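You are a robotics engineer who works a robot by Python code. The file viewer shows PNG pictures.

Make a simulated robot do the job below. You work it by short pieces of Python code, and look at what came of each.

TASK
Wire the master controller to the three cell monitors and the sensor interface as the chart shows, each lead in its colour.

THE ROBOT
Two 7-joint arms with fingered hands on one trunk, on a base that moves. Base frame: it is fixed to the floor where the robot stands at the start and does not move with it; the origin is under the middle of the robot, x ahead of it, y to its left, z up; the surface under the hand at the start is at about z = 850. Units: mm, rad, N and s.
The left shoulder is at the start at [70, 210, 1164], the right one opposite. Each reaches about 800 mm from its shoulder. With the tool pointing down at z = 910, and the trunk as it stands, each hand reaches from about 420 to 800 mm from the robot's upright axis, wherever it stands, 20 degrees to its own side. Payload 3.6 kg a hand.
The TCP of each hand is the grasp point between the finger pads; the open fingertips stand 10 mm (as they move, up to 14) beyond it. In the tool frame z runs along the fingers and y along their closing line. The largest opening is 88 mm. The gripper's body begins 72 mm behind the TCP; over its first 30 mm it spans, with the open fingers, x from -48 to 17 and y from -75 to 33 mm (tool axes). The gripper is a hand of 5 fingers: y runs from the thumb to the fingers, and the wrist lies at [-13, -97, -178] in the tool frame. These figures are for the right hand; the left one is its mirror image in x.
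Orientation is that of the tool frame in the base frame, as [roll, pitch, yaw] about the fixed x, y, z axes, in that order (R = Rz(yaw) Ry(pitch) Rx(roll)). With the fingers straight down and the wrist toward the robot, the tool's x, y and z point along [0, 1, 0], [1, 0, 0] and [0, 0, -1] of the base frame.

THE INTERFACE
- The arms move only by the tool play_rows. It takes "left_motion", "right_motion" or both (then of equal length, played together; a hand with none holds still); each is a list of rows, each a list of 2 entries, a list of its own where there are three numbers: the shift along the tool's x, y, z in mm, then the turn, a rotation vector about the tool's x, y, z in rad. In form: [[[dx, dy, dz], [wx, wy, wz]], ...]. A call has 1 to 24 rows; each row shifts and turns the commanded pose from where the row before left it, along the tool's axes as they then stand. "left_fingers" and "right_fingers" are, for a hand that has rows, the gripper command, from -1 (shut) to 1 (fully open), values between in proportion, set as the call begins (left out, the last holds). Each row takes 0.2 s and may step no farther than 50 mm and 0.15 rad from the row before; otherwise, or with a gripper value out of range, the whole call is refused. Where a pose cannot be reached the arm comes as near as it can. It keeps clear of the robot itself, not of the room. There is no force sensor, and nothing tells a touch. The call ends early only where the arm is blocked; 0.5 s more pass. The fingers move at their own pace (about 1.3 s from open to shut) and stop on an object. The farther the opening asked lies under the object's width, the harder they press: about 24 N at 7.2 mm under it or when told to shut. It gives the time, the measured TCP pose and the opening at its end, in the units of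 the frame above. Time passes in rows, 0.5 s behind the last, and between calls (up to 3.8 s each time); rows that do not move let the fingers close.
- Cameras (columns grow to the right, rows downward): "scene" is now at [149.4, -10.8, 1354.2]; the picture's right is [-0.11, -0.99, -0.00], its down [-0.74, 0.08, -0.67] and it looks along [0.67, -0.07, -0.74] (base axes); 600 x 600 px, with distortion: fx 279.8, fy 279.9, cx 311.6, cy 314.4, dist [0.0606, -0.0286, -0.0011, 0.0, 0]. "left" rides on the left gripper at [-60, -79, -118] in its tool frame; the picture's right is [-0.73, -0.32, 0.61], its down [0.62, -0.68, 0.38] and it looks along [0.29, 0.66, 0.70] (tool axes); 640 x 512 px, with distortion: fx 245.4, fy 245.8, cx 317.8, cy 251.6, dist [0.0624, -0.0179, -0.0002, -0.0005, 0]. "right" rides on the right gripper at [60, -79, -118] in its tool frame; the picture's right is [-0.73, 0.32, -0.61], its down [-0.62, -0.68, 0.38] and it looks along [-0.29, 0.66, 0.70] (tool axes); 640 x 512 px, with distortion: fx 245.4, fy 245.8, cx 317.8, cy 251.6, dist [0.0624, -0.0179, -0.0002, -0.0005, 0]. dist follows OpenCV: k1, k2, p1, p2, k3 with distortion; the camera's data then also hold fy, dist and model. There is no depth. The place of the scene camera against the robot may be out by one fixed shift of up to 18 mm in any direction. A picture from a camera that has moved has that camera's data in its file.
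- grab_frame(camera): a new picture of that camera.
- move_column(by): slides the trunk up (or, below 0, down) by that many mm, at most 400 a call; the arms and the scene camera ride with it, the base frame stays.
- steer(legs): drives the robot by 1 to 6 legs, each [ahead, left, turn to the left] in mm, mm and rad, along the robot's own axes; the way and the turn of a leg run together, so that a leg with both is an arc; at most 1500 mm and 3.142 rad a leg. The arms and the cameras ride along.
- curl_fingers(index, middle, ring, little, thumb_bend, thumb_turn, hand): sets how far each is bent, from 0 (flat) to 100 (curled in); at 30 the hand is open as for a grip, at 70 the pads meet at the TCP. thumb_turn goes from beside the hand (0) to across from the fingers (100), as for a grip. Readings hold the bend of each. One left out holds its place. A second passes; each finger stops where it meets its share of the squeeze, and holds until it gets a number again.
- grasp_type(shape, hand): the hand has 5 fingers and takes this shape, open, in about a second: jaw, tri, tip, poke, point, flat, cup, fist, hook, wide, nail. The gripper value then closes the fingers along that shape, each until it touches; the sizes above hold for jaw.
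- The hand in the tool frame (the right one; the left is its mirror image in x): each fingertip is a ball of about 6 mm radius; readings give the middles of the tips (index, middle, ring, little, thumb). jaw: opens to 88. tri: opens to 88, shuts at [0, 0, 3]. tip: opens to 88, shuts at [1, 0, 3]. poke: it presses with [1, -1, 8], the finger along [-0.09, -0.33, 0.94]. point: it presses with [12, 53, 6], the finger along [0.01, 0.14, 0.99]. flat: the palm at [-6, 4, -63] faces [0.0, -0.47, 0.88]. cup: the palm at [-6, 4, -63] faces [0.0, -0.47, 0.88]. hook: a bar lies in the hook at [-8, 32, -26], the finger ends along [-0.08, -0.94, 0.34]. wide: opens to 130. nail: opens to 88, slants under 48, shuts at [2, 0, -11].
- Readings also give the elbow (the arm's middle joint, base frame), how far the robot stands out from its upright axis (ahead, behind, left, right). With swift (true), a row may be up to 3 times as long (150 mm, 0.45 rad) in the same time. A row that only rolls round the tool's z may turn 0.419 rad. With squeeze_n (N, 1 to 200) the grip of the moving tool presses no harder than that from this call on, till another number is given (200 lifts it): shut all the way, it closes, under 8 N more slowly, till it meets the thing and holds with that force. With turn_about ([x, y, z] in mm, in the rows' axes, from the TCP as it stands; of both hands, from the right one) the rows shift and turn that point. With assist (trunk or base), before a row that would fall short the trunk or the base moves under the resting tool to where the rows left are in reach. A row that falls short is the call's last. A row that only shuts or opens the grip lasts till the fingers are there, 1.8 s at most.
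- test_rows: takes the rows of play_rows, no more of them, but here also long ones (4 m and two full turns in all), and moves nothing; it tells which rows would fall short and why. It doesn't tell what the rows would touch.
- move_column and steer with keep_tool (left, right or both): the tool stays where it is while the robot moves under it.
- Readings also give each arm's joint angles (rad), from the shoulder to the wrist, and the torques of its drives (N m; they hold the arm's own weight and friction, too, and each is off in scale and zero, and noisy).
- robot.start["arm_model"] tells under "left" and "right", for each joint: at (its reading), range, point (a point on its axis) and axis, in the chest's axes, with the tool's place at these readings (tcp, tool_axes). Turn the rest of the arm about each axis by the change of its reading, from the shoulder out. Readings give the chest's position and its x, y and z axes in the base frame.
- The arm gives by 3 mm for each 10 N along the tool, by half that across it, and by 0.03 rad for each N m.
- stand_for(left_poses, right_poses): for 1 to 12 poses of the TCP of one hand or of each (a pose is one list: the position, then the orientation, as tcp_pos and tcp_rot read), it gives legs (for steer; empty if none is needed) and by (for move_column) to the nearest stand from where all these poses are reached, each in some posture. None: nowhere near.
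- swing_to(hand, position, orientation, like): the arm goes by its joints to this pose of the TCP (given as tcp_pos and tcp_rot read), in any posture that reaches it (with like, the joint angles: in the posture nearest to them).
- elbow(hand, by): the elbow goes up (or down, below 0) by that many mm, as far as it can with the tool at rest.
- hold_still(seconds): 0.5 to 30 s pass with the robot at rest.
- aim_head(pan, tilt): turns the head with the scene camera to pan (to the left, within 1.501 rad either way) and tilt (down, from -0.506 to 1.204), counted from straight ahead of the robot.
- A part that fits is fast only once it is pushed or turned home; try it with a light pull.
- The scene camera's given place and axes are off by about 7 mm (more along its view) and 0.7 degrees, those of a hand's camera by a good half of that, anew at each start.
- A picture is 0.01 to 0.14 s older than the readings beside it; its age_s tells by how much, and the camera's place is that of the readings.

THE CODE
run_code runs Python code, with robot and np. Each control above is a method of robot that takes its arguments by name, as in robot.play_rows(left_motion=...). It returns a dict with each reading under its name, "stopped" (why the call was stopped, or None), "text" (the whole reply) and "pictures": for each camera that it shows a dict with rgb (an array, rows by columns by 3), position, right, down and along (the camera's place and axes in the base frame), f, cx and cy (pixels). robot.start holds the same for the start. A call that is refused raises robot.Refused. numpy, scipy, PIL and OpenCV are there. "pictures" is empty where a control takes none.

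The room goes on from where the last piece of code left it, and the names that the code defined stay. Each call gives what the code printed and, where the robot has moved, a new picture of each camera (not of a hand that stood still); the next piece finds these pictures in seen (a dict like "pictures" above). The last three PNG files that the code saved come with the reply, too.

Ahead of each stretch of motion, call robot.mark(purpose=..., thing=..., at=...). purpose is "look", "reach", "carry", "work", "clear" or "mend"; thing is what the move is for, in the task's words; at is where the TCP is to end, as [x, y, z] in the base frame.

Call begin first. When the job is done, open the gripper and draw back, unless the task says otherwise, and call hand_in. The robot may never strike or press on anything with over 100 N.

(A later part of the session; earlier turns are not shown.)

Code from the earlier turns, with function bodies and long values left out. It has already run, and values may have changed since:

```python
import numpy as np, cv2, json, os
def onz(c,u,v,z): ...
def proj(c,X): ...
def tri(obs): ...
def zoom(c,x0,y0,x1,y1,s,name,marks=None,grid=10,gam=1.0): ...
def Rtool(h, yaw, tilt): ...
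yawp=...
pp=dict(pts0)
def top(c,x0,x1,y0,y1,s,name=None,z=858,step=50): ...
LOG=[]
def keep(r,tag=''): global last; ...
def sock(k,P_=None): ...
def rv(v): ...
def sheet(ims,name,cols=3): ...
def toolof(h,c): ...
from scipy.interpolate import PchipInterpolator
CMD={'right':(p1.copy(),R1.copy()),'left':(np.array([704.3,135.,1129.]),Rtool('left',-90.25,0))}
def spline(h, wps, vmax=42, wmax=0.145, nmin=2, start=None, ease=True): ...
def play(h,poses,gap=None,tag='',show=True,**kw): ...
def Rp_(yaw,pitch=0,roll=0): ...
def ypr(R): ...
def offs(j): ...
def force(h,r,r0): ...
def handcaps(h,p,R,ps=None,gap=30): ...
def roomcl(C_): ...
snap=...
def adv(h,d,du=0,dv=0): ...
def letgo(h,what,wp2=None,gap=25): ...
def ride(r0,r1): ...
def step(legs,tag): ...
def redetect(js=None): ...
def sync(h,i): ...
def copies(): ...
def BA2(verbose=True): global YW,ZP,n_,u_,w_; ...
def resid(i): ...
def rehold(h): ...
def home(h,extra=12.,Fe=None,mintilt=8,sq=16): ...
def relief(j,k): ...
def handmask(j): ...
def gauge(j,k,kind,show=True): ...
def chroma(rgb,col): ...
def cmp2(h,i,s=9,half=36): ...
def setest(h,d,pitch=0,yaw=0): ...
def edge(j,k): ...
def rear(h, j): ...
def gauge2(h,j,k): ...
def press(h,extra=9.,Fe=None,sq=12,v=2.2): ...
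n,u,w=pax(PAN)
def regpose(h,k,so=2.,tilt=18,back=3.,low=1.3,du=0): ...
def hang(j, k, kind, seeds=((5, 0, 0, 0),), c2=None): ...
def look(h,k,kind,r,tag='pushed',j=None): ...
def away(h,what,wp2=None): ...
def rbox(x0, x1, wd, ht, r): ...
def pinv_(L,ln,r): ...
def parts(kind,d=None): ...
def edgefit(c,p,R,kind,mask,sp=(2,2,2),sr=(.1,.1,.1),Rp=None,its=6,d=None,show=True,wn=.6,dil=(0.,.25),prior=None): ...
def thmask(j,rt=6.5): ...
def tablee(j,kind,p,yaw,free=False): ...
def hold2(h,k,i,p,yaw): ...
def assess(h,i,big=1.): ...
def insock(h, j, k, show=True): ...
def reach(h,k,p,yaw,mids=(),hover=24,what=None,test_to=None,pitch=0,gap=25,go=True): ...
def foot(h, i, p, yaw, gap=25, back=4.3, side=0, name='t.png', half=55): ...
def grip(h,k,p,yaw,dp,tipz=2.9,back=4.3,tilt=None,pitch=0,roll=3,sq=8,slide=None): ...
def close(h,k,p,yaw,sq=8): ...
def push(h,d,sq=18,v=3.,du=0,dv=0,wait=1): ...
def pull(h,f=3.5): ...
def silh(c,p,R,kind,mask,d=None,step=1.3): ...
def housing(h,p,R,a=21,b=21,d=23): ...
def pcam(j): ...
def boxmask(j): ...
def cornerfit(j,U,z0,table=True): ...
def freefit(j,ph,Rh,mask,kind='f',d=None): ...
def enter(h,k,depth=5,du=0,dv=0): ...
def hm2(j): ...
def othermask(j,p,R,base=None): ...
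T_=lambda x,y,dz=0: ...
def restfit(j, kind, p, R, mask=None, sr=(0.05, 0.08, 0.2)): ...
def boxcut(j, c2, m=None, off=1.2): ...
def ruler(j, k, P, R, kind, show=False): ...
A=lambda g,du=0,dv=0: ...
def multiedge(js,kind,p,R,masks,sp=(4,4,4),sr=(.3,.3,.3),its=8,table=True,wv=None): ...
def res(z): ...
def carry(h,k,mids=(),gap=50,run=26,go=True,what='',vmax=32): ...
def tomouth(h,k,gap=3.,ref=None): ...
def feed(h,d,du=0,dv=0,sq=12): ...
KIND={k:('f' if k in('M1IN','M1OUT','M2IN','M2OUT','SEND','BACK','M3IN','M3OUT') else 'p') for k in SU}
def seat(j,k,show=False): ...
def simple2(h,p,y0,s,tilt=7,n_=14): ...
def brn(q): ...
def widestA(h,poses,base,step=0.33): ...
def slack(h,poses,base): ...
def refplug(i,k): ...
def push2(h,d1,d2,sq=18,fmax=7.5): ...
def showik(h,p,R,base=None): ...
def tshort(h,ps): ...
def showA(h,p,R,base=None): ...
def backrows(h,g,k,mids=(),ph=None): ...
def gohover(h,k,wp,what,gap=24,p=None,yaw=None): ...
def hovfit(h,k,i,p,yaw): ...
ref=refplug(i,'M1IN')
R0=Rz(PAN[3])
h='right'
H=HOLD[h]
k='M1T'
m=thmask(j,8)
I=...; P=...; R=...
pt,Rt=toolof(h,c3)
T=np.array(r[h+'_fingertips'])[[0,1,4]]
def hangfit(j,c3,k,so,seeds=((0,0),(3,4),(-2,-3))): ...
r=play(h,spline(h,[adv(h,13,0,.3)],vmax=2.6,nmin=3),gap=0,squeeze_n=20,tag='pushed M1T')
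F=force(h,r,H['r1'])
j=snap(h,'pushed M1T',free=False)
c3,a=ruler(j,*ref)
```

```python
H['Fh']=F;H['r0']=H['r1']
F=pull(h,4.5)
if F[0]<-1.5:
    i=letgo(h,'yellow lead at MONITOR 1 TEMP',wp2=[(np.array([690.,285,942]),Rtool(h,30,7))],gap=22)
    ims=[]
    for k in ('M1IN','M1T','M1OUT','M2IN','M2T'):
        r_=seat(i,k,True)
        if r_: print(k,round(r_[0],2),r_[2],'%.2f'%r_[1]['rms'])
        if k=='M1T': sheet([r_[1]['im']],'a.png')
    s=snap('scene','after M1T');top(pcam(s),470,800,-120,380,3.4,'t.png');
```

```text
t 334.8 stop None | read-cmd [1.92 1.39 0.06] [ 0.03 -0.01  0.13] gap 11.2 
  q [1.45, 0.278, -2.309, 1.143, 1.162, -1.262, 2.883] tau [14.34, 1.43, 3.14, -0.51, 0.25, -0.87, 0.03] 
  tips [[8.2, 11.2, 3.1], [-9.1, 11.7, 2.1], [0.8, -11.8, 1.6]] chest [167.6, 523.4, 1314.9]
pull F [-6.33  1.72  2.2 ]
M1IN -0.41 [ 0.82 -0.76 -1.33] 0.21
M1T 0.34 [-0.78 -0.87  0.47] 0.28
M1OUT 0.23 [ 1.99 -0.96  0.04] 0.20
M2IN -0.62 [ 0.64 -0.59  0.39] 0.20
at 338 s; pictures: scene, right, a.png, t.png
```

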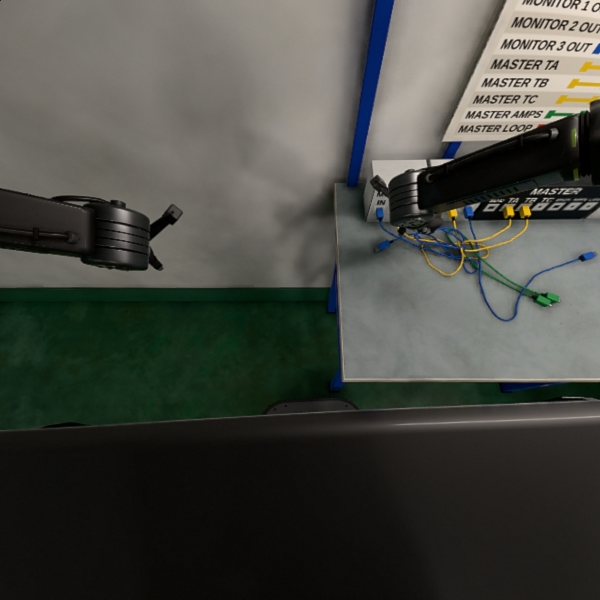

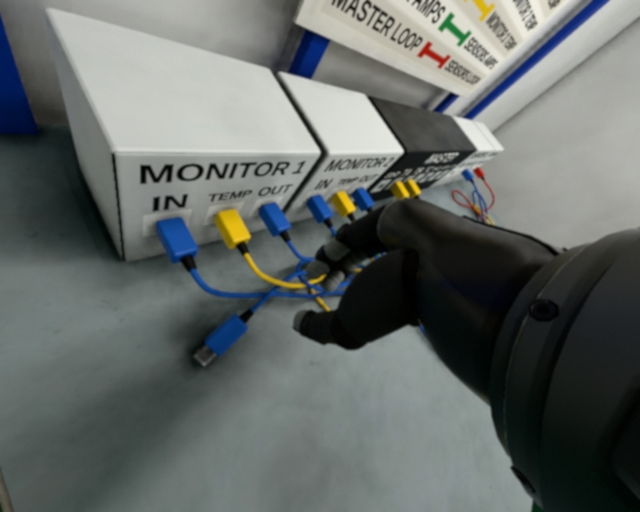

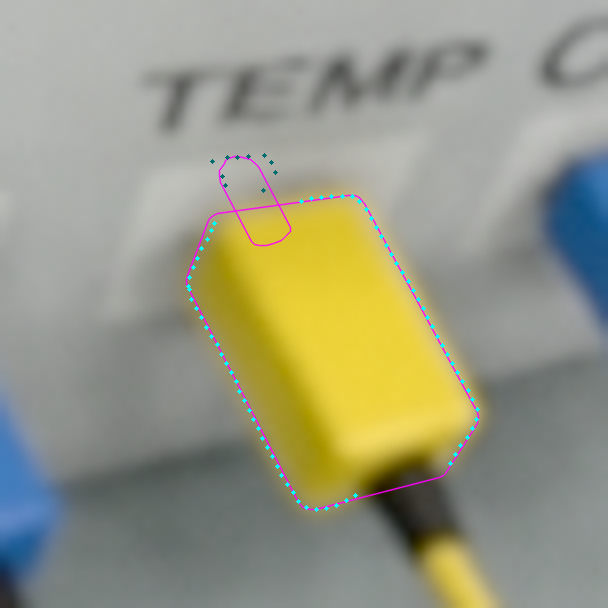

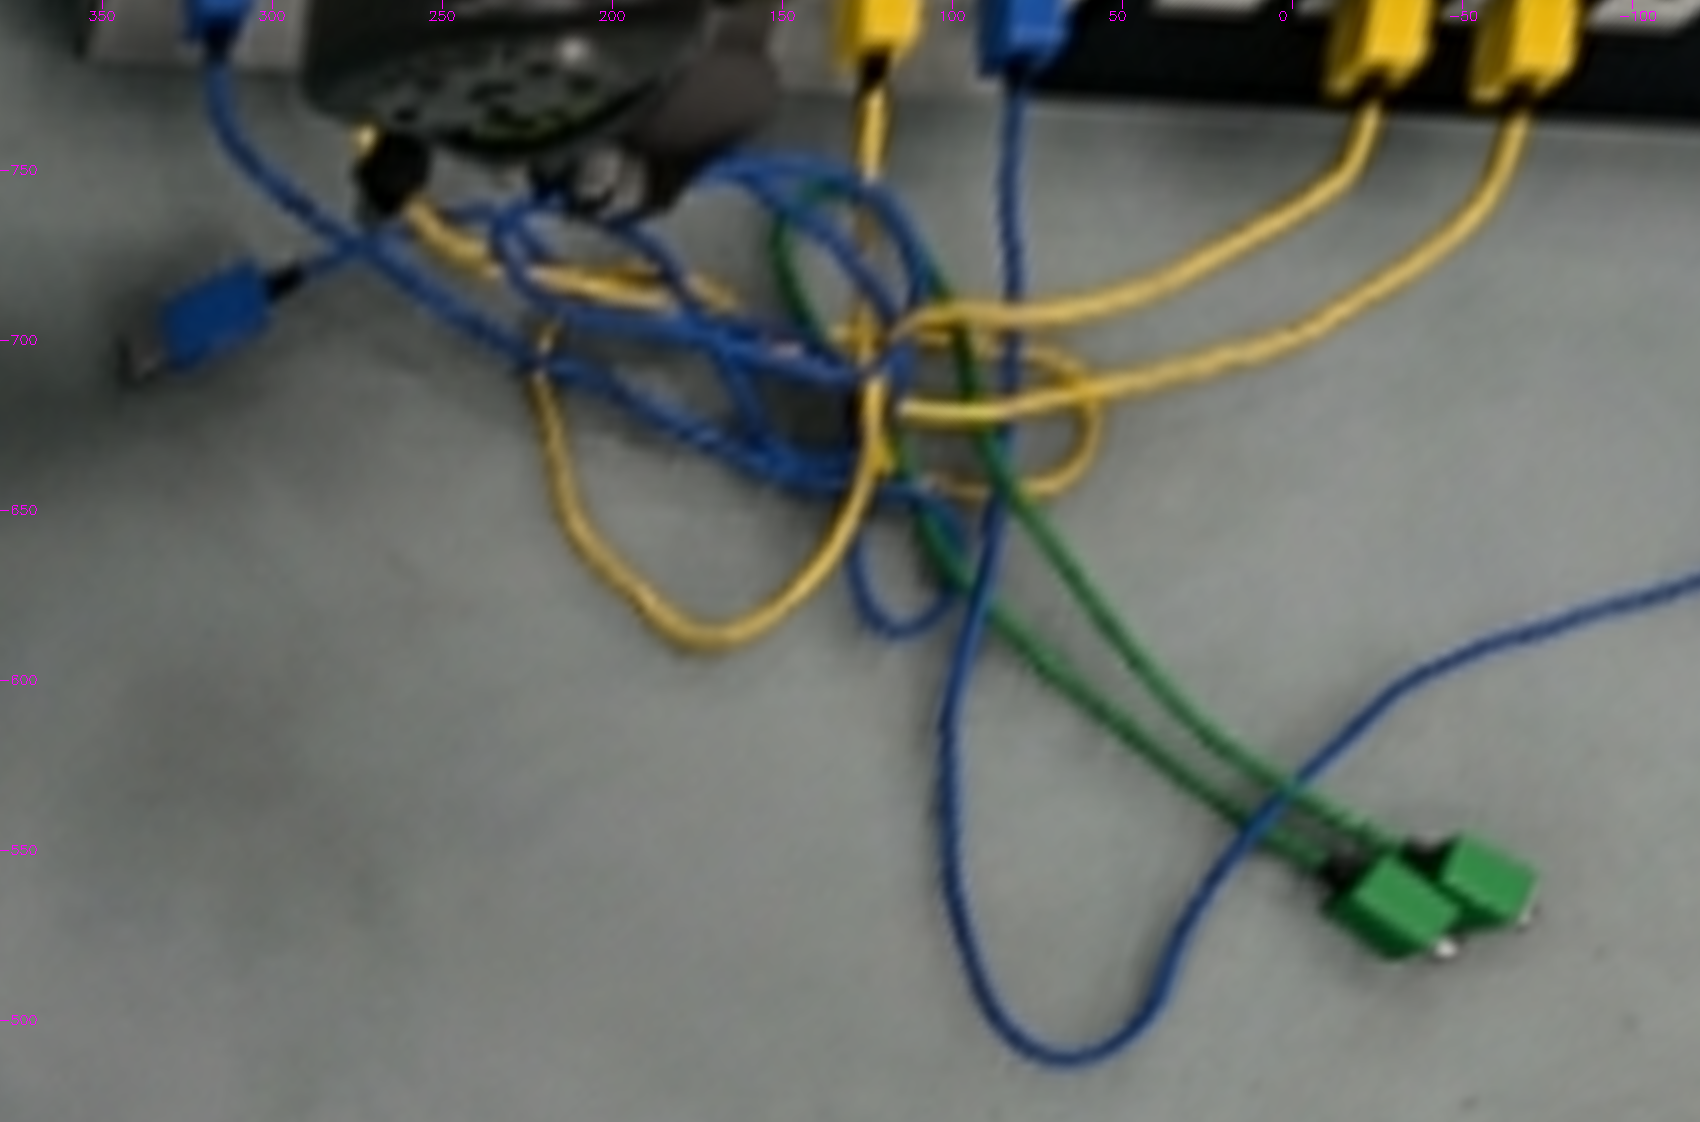

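```python
zoom(LOG[i]['c'],170,210,400,380,8,'a.png',gam=.7);
for a,e_ in enumerate(LOG[160:],160): print(a,e_['cam'],e_['tag'],end=' | ')
ims=[]
for a,e_ in enumerate(LOG):
    if a>160 and e_['cam']=='scene' and e_['tag'] in('pushed M1T','relax M1T'):
        ims.append(top(pcam(a),590,790,40,360,5,None,z=865))
sheet(ims[:1],'b.png')
a=[a for a,e_ in enumerate(LOG) if e_['tag']=='so M1T'][0];zoom(LOG[a]['c'],250,130,430,260,10,'t.png',gam=.7);
```

```text
160 right entered M1IN | 161 right pushed M1IN | 162 right clear M1IN | 163 scene after M1IN | 164 right hover y1 | 165 right closed y1 | 166 right so M1T | 167 right mouth M1T | 168 right entered M1T | 169 right pushed M1T | 170 scene pushed M1T | 171 right relax M1T | 172 scene relax M1T | 173 right regrip M1T | 174 scene regrip M1T | 175 right regripped M1T | 176 right pushed M1T | 177 right clear M1T | 178 scene after M1T |
at 338 s; pictures: a.png, b.png, t.png
```

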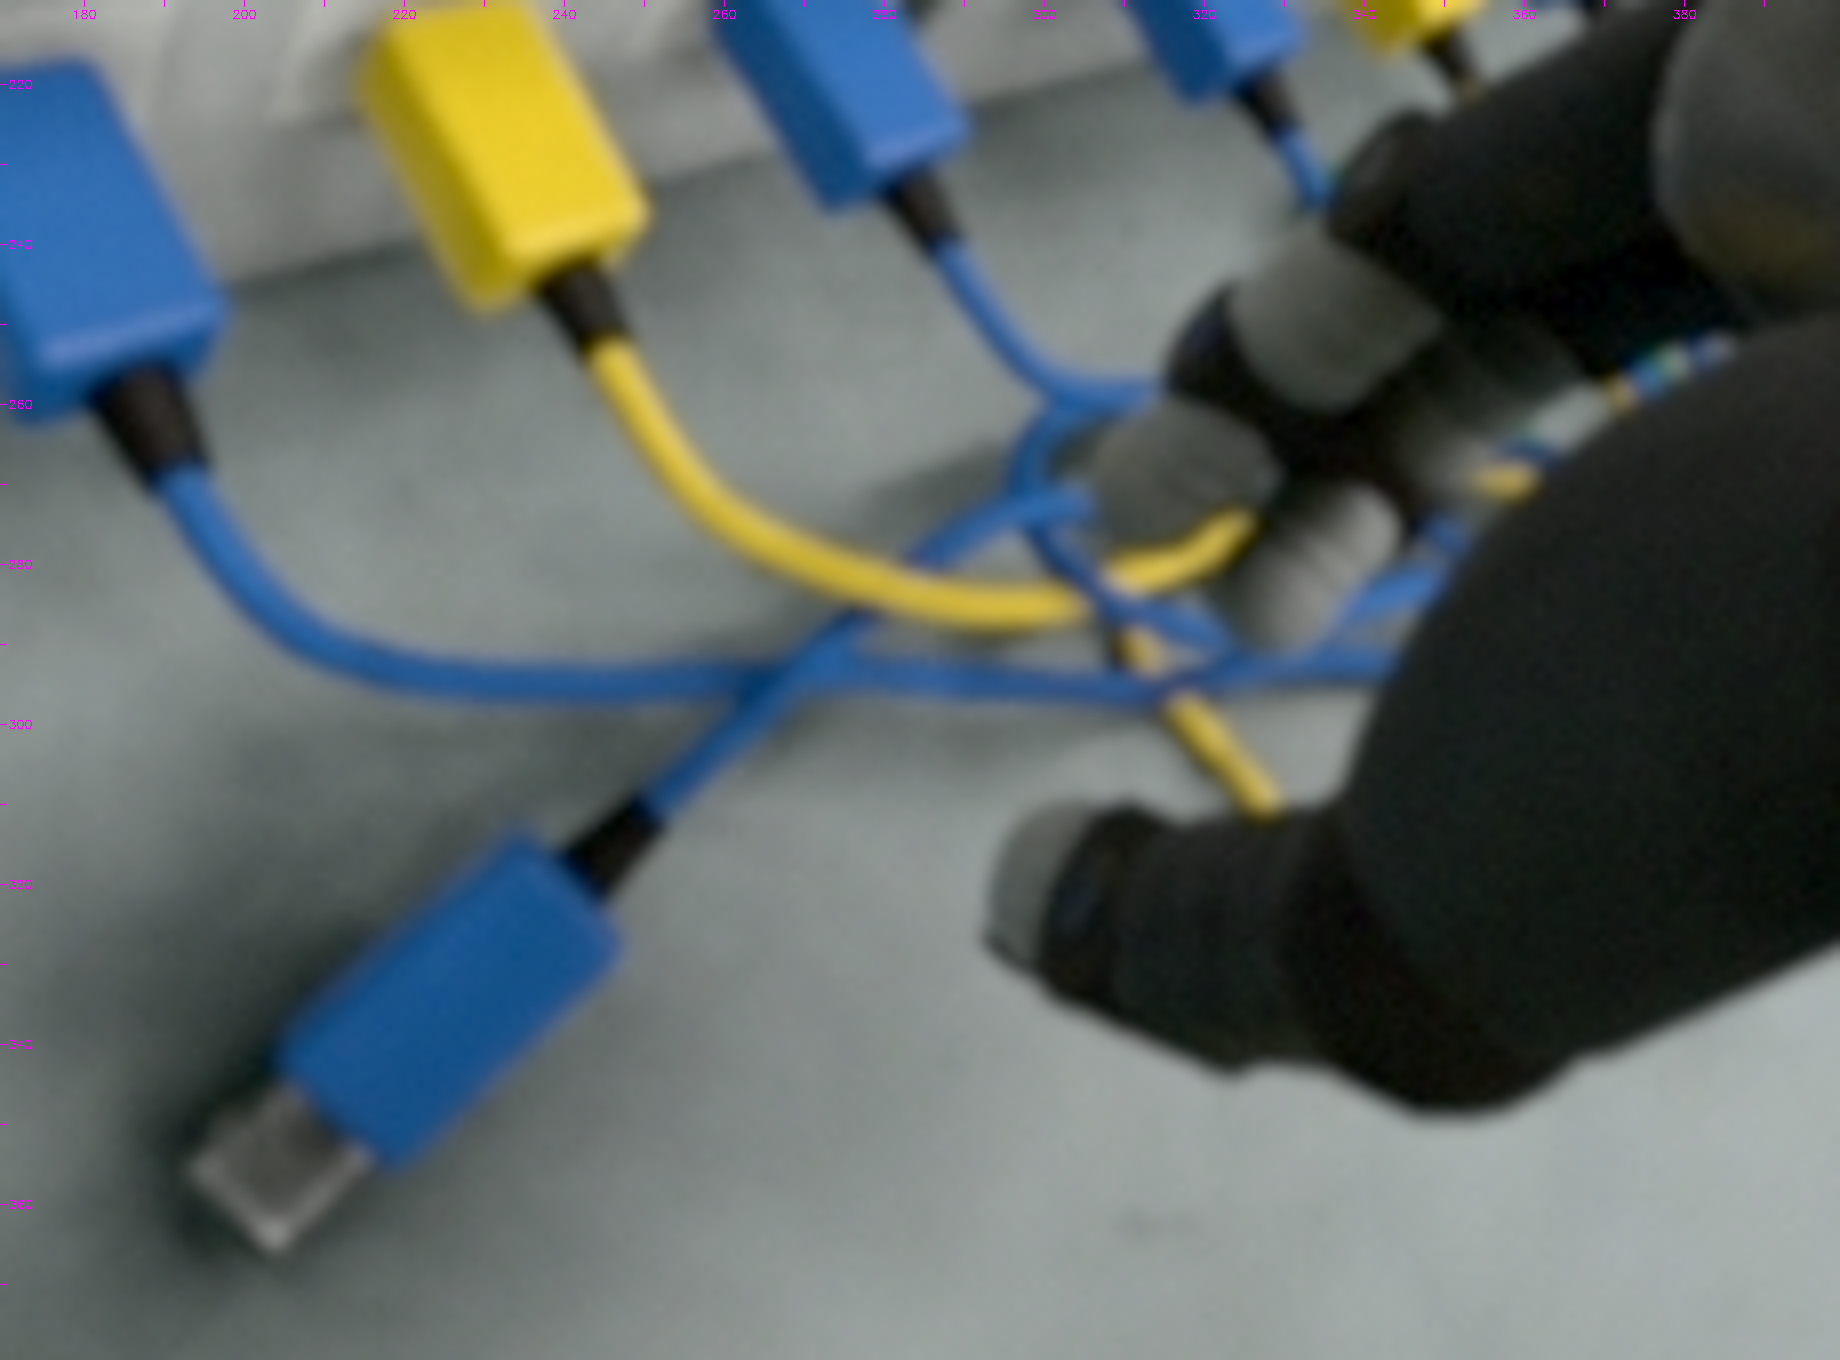

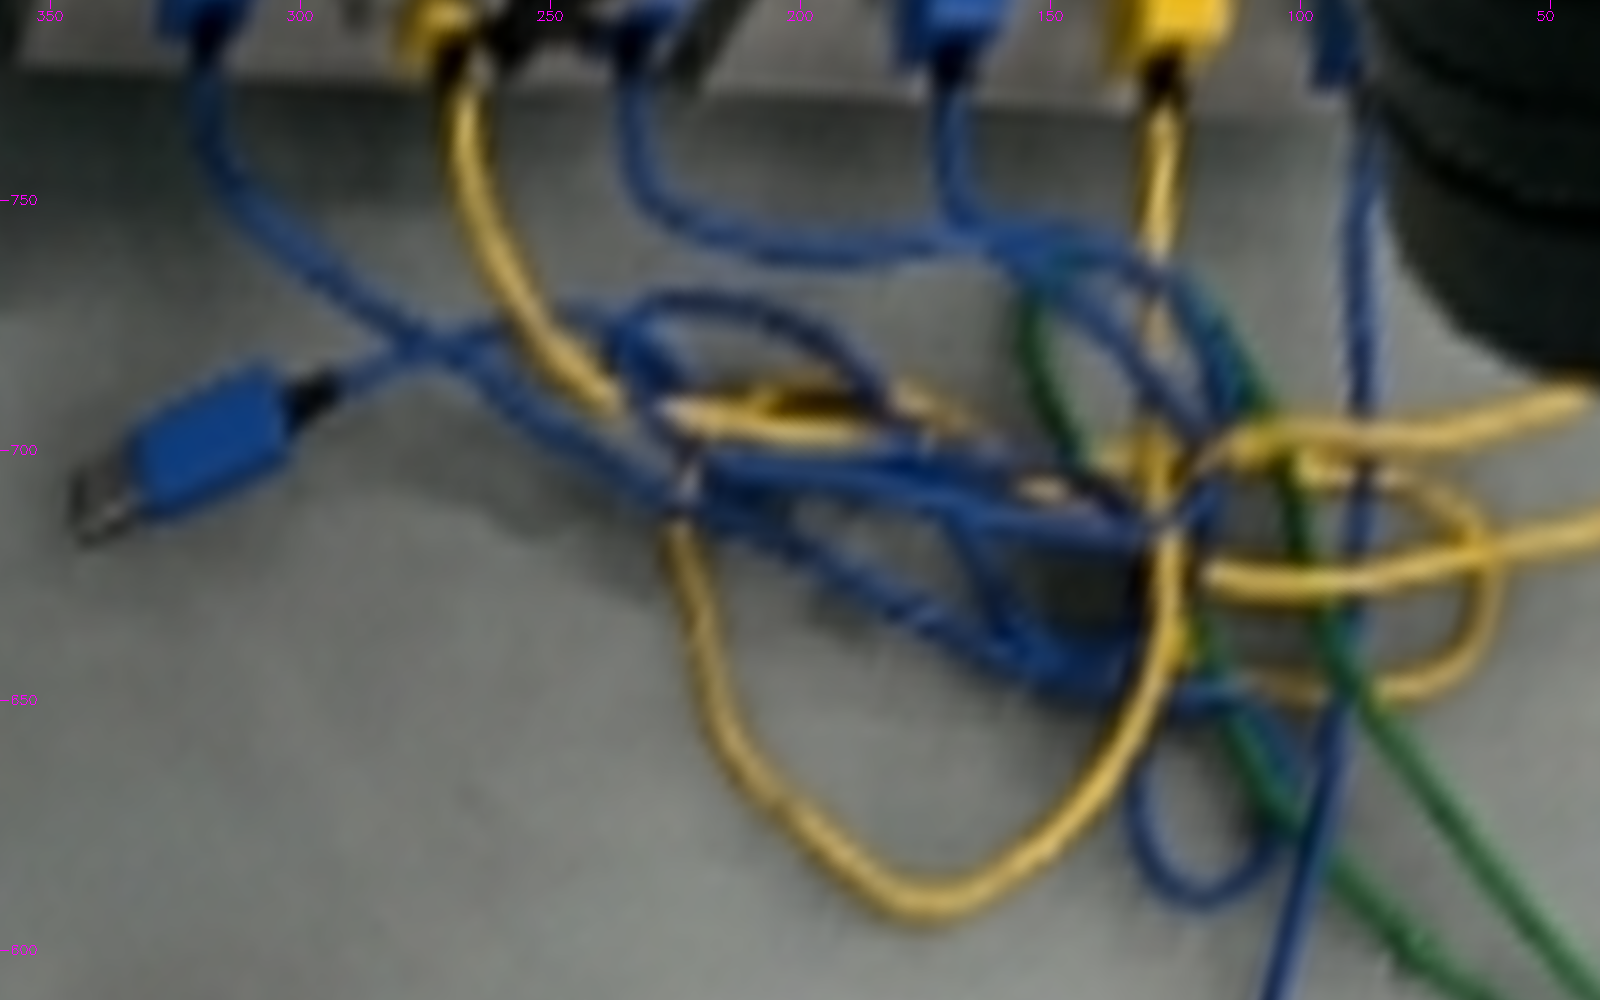

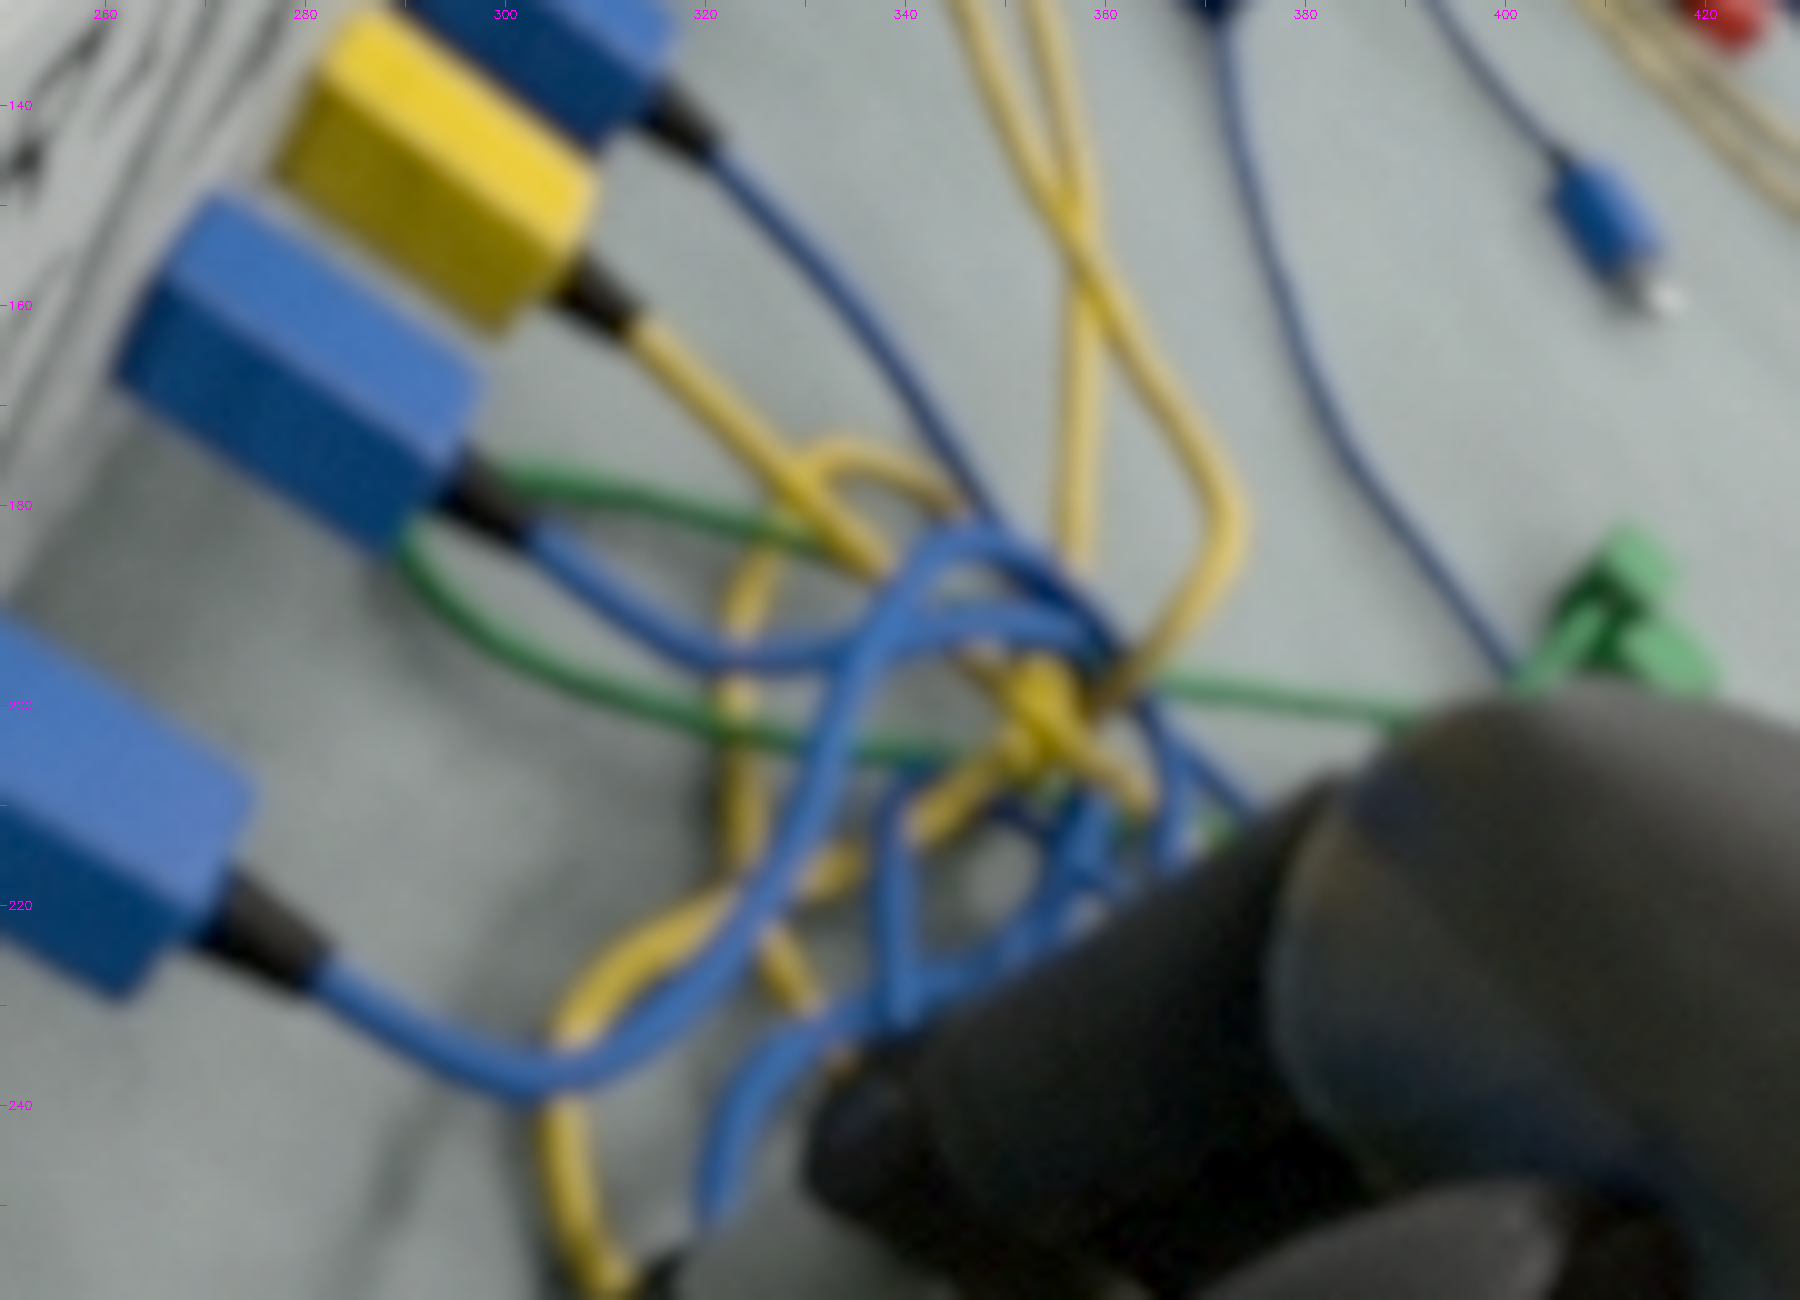

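```python
i=177;s=178
X=tri([(pcam(i),225.5,334.5),(pcam(s),384.3,245.3)]) if False else None
print(onz(pcam(i),225.5,334.5,860),onz(pcam(i),225.5,334.5,864),onz(pcam(s),384.5,245.3,860),onz(pcam(s),384.5,245.3,864))
best=None
for pi in (0,-12):
    p0=onz(pcam(i),225.5,334.5,857+abs(pi)*.3)
    p,R,ims=multiedge([i,s],'f',p0,Rp_(118,pi),[thmask(i),np.ones((600,600),np.uint8)])
    sheet(ims,'a.png' if pi==0 else 'b.png')
```

```text
[702.38 318.88 860.  ] [702.13 320.08 864.  ] [704.48 315.7  860.  ] [701.78 317.07 864.  ]
[702.18 319.04 863.48] [104.41 -22.03  -1.26] cost 7.4 sd [0.17 0.58 0.97 1.44 2.67 0.65]
[702.25 318.66 862.97] [104.37 -20.61  -1.36] cost 7.3 sd [0.14 0.47 0.84 1.37 2.24 0.64]
at 338 s; pictures: a.png, b.png
```

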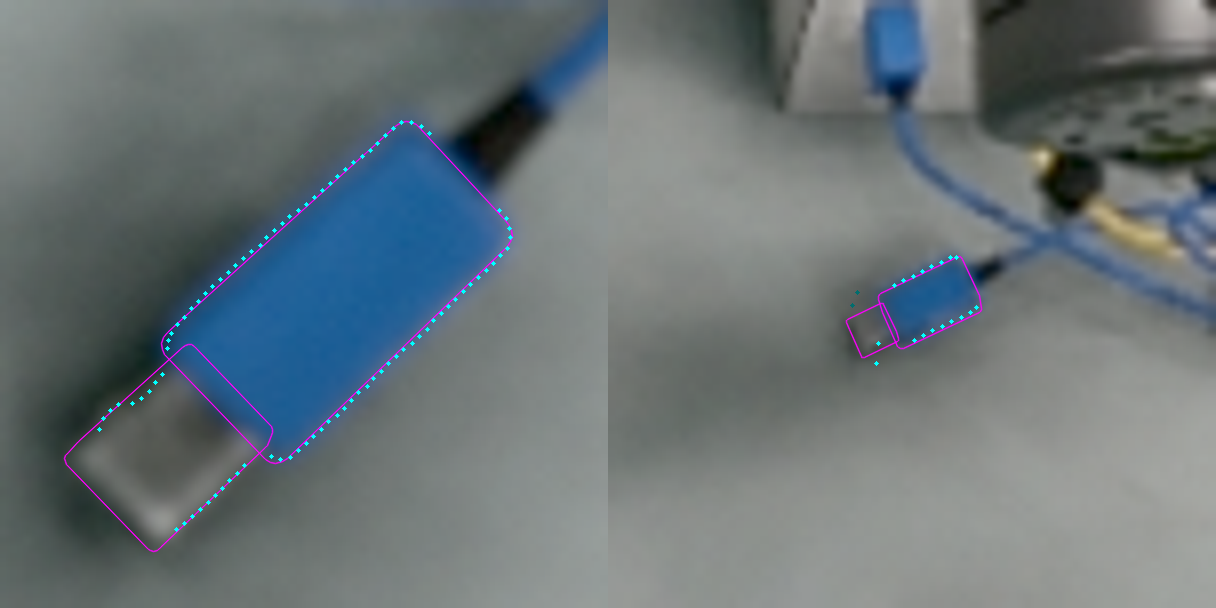

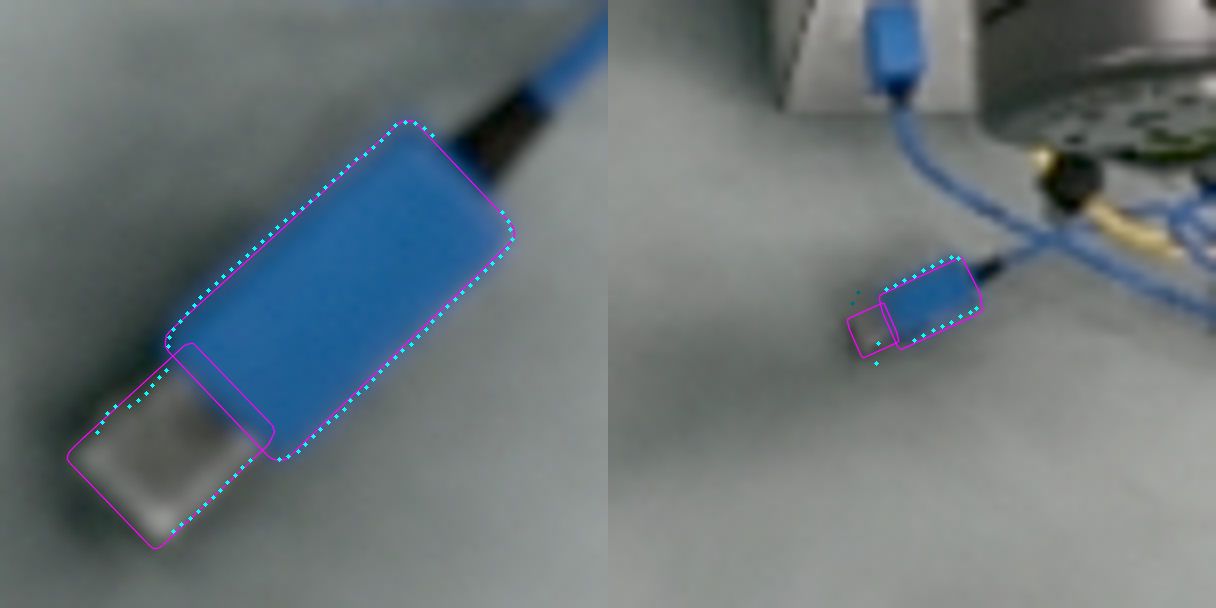

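```python
def curve3(ia,Pa,ib,Pb):
    ca,cb=pcam(ia),pcam(ib);Pb=np.array(Pb,float);t=np.r_[0,np.cumsum(np.linalg.norm(np.diff(Pb,axis=0),axis=1))];Q=PchipInterpolator(t,Pb)(np.linspace(0,t[-1],400));out=[]
    for q in Pa:
        zs=np.arange(851,912,.25);X=np.array([onz(ca,q[0],q[1],z) for z in zs]);U=proj(cb,X);D=np.linalg.norm(U[:,None]-Q[None],axis=2).min(1);out.append(np.r_[X[D.argmin()],D.min()])
    return np.array(out)
zoom(LOG[178]['c'],365,205,445,265,22,'a.png',gam=.7,grid=5);
```

```text
(h, p, R, ps=None, gap=30)
at 338 s; pictures: a.png
```

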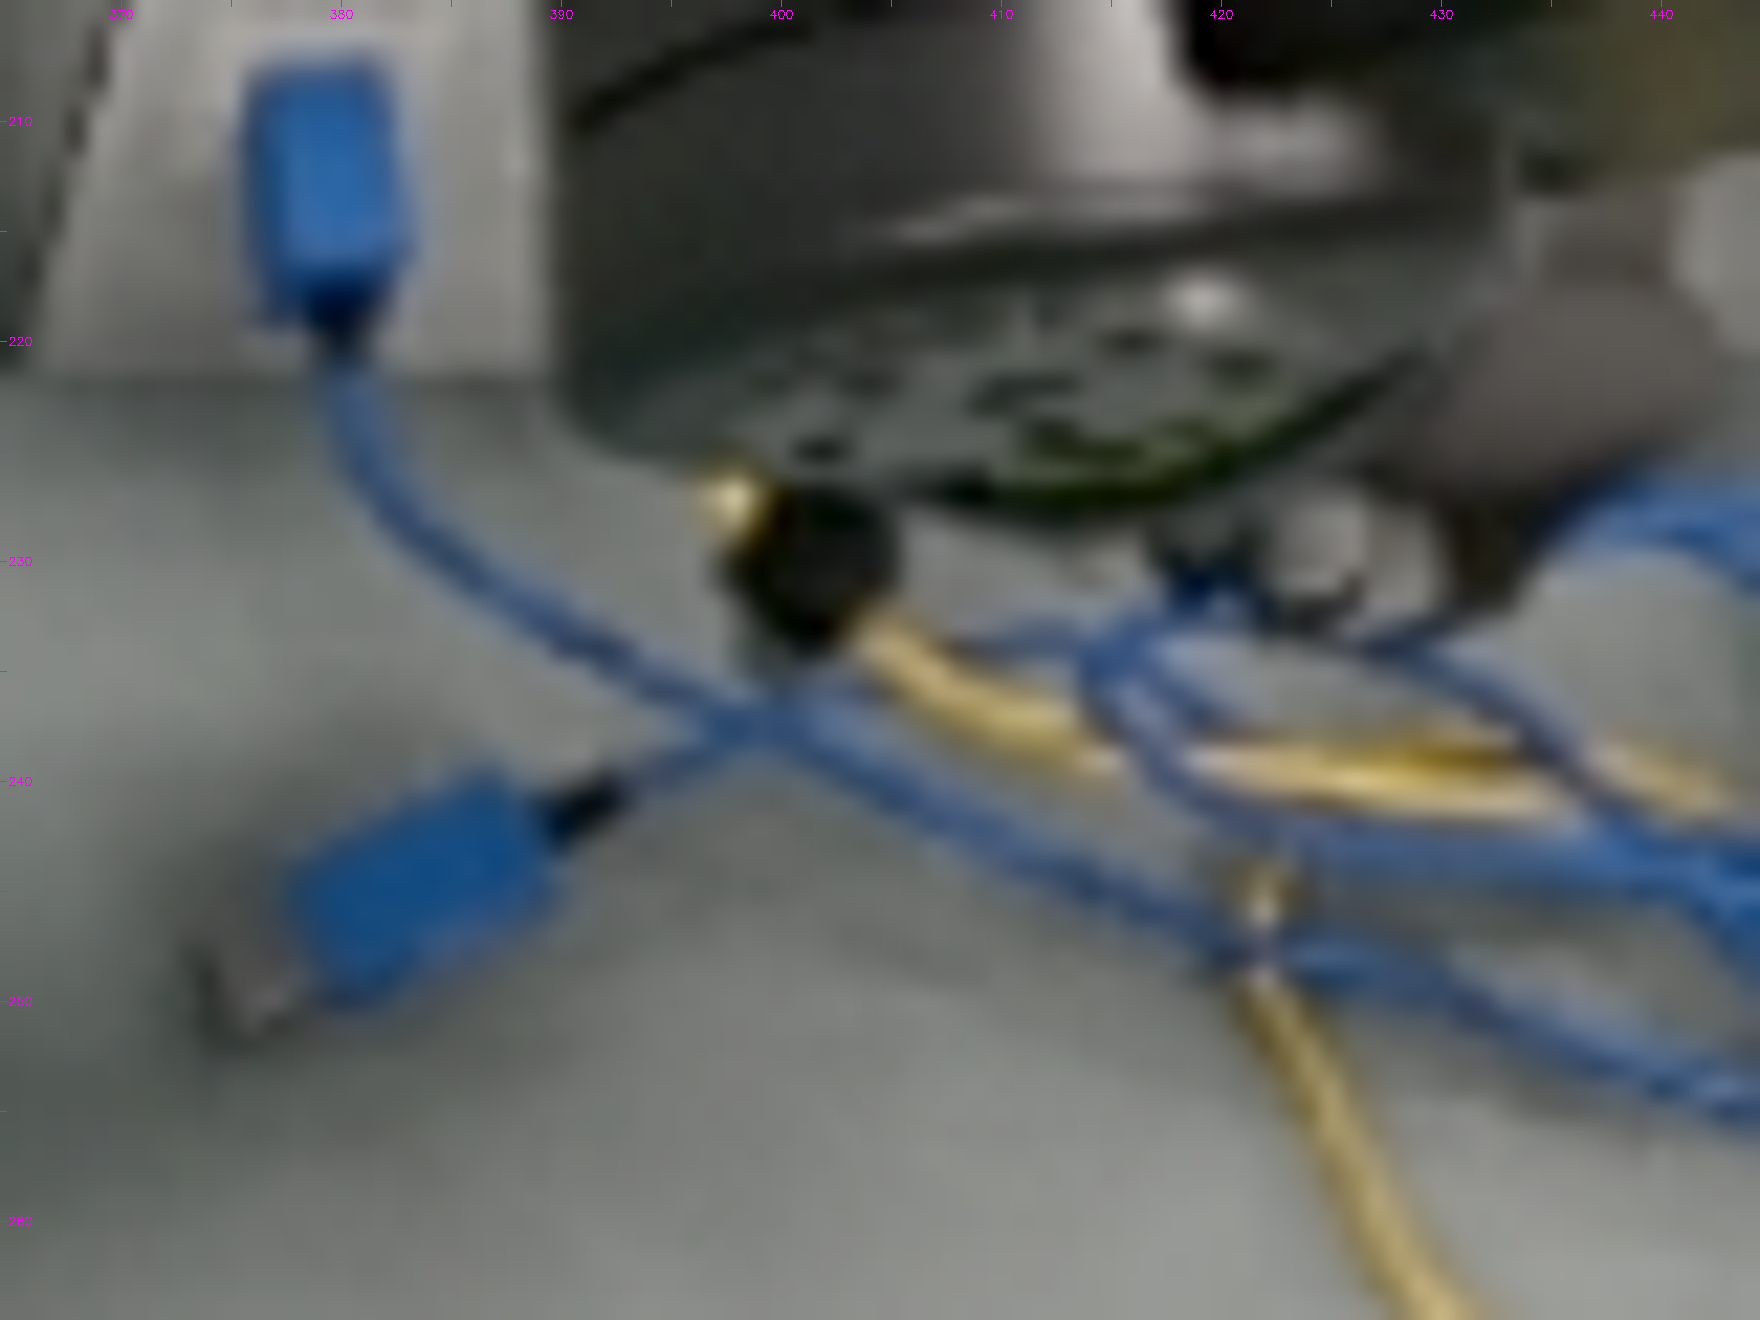

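```python
z2=lambda x,y:(170+x/8-.5,210+y/8-.5);z3=lambda x,y:(365+x/22-.5,205+y/22-.5)
b3h=[z2(*a) for a in ((185,485),(240,580),(330,655),(450,680),(620,682),(800,672),(1000,685),(1150,688),(1300,668))]
b3s=[z3(*a) for a in ((345,370),(365,460),(425,545),(540,625),(650,682),(760,730),(900,800),(1050,868),(1250,945),(1450,1000))]
print(np.round(curve3(177,b3h,178,b3s),1))
b4h=[z2(*a) for a in ((660,805),(750,715),(850,630),(940,545),(1040,500))]
b4s=[z3(*a) for a in ((600,800),(700,755),(760,728),(850,690),(980,648),(1080,640),(1150,660))]
print(np.round(curve3(177,b4h,178,b4s),1))
y1h=[z2(*a) for a in ((610,350),(680,470),(800,565),(950,605),(1080,600))]
y1s=[z3(*a) for a in ((705,370),(735,495),(800,580),(880,650),(980,715),(1100,755),(1300,780))]
print(np.round(curve3(177,y1h,178,y1s),1))
```

```text
[[753.8 324.8 882.8   0. ]
 [740.4 327.8 893.2   0. ]
 [731.1 324.5 893.8   0. ]
 [725.9 314.4 887.8   0. ]
 [720.  297.2 880.2   0. ]
 [713.4 275.4 872.5   0. ]
 [701.5 250.5 867.    0. ]
 [691.8 230.2 865.    0. ]
 [683.5 204.5 862.    0. ]]
[[707.7 297.6 875.2   0. ]
 [711.1 286.1 878.5   0. ]
 [713.6 273.9 883.5   0. ]
 [717.3 259.6 885.    0. ]
 [716.6 245.1 885.8   0. ]]
[[747.6 289.1 897.2   0. ]
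 [734.9 286.3 892.    0. ]
 [720.4 281.1 894.    0. ]
 [711.  261.2 883.    0. ]
 [704.6 244.  880.8   0. ]]
at 338 s; pictures: none, as the robot has not moved
```

```python
h='right';pb=np.array([702.2,318.8,863.2]);yb,pib=104.4,-21.
pp['b4']=pb;yawp['b4']=yb
def gpose(h,p,yaw,pitch,dp=np.zeros(3),tipz=2.9,back=4.3,roll=3,tilt=7):
    R=Rtool(h,yaw,tilt+pitch)@rv([-np.radians(roll),0,0]);return np.array(p)-back*Rp_(yaw,pitch)[:,0]-tipz*R[:,2]-dp,R
g=gpose(h,pb,yb,pib,roll=4);f=Rp_(yb)[:,0]
hov=(g[0]+f*12+[-2,0,22],g[1]);print(g[0],hov[0])
for c_,d_,r_ in handcaps(h,*g,gap=23): print(np.round(c_),np.round(d_),r_)
print(roomcl(handcaps(h,*g,gap=23)),roomcl(handcaps(h,*hov,gap=23)))
wp=[(np.array([682.,318,925]),Rtool(h,75,-4)),hov];ps=spline(h,wp,vmax=42,wmax=.148)
b,e2=backrows(h,g,'SEND',[(672,285,905,.15),(655,200,930,.5),(660,115,922,.8)])
rows=ps[1::2]+[hov,g]+b[1::2]+[b[-1]]+e2;print(len(ps),len(rows),tshort(h,ps+[g]),tshort(h,rows))
```

```text
[702.83 315.54 867.55] [697.84 327.16 889.55]
[686. 310. 863.] [669. 312. 900.] 8
[669. 312. 900.] [653. 318. 948.] 17
[720. 320. 866.] [729. 332. 898.] 14
[729. 332. 898.] [710. 338. 946.] 17
[727. 301. 910.] [714. 311. 953.] 19
[685. 319. 957.] [631. 317. 997.] 36
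[631. 317. 997.] [ 590.  316. 1036.] 44
[592. 381. 966.] [587. 382. 977.] 24
0.8286661157746948 22.828666115774695
11 18 OK OK
at 338 s; pictures: scene
```

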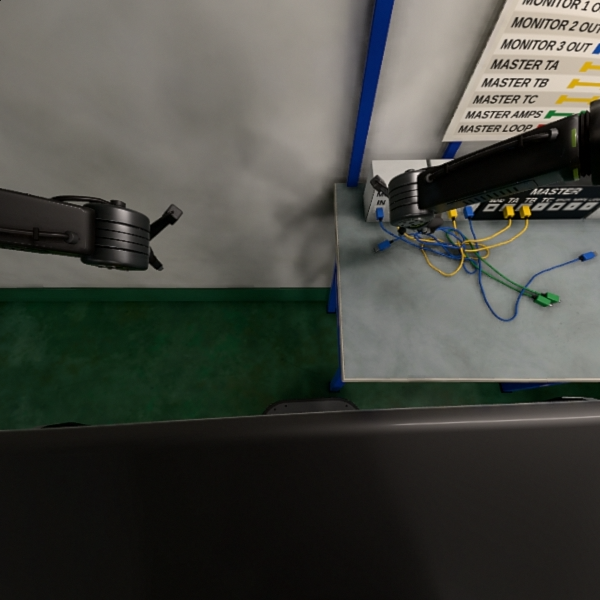

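```python
robot.mark(purpose='reach',thing='blue lead, plug for MASTER SEND',at=[703,316,868])
play(h,ps,gap=23,tag='hover b4');i=snap(h,'hover b4');s=snap('scene','hover b4');print(offs(i)[0],len(LOG[i].get('lm',{})))
p,R,ims=multiedge([i,177],'f',pb,Rp_(yb,pib),[thmask(i),thmask(177)])
p1,R1,I=restfit(i,'f',pb,Rp_(yb,pib))
sheet(ims+[I['im']],'a.png')
```

```text
t 341.2 stop None | read-cmd [ 0.36  1.04 -0.15] [-0.14 -0.08  0.29] gap 22.4 
  q [1.368, 0.688, -2.175, 1.705, 0.25, -0.859, 1.515] tau [12.06, 1.42, 5.28, 0.76, -0.37, 0.0, 0.13] 
  tips [[7.6, 16.4, 3.1], [-7.3, 16.7, 3.5], [0.5, -18.5, 2.5]] chest [164.5, 522.1, 1317.8]
[ 0.62  0.74 -0.05] 3
[702.12 319.46 864.76] [104.13 -23.69  -1.3 ] cost 12.9 sd [0.11 0.22 0.2  1.19 1.45 0.59]
[705.28 317.14 862.18] [107.87 -19.05  -0.04] rms 0.43 in hand [-5.07  1.8  29.65] [ 3.38 -4.67  3.2 ] tips [[9.6, -13.8, 28.2], [-5.2, -13.3, 26.6], [4.5, 21.4, 26.5]]
at 341 s; pictures: scene, right, a.png
```

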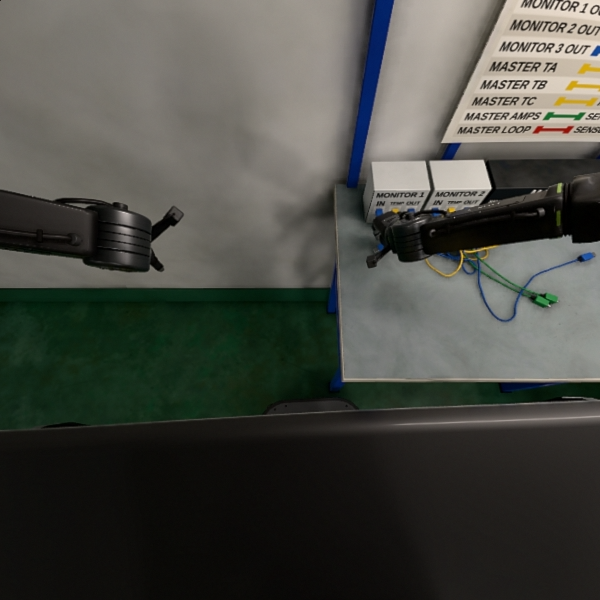

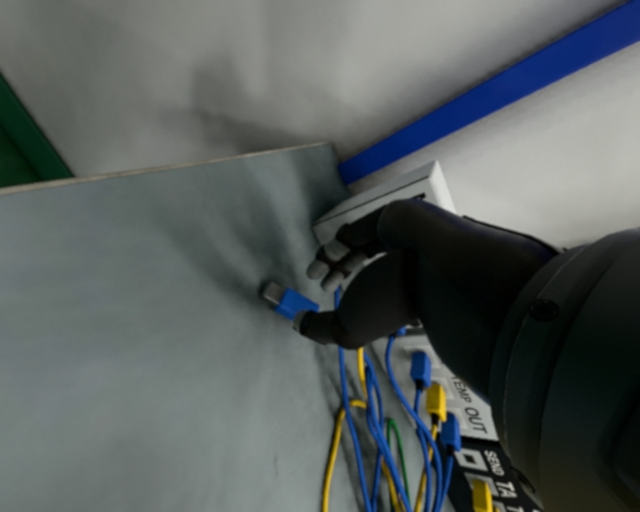

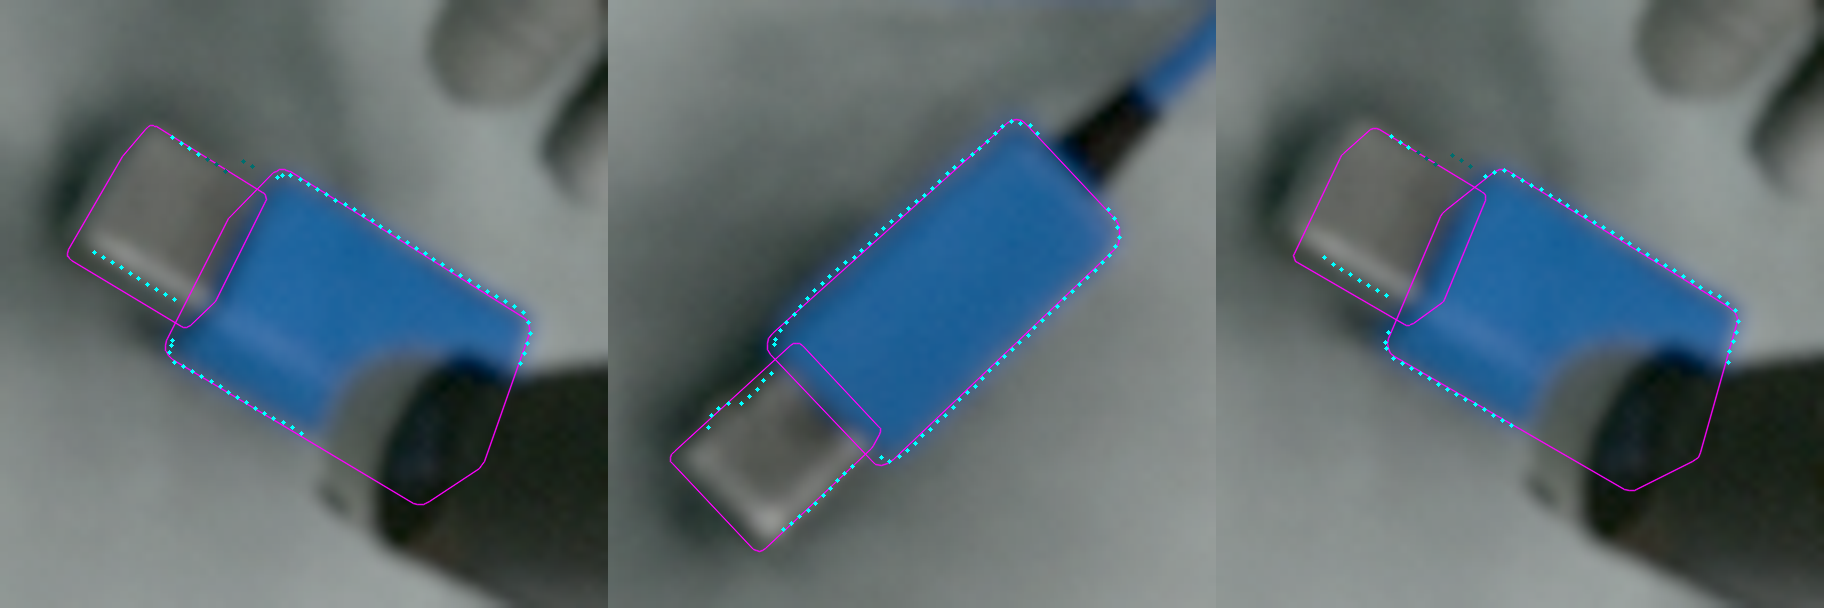

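```python
pb=np.array([702.8,319.,864.2]);yb,pib=104.8,-22.5;dp=np.array([.6,.7,.3])
g=gpose(h,pb,yb,pib,dp,roll=3.5,tipz=2.6);f=Rp_(yb)[:,0];ra=last
a=g[0]+f*10+[-1,0,0]
ps=spline(h,[(a+[0,0,7],g[1]),(a-f*3+[0,0,.5],g[1]),g],vmax=8,nmin=4)
r=play(h,ps,tag='down b4');print('F',force(h,r,ra));j=snap(h,'down b4',free=False);print(offs(j)[0])
p1,R1,I=restfit(j,'f',pb,Rp_(yb,pib));sheet([I['im']],'a.png')
```

```text
t 342.8 stop None | read-cmd [0.82 2.71 1.65] [ 0.02 -0.19  0.28] gap 23.4 
  q [1.318, 0.67, -2.171, 1.628, 0.213, -0.827, 1.511] tau [11.32, 4.17, 3.69, -1.41, 0.04, -0.77, 0.05] 
  tips [[7.6, 16.4, 3.1], [-7.1, 17.9, 3.6], [0.5, -18.5, 2.5]] chest [163.5, 523.3, 1317.8]
F [ 0.7  -4.61 -3.41]
[0.6  3.24 1.54]
[708.88 317.71 862.97] [104.51 -20.56   0.16] rms 0.40 in hand [-0.14  4.59  7.23] [-0.15 -5.01  4.06] tips [[7.4, -11.4, 5.6], [-7.2, -13.1, 3.9], [0.2, 23.4, 3.1]]
at 343 s; pictures: scene, right, a.png
```

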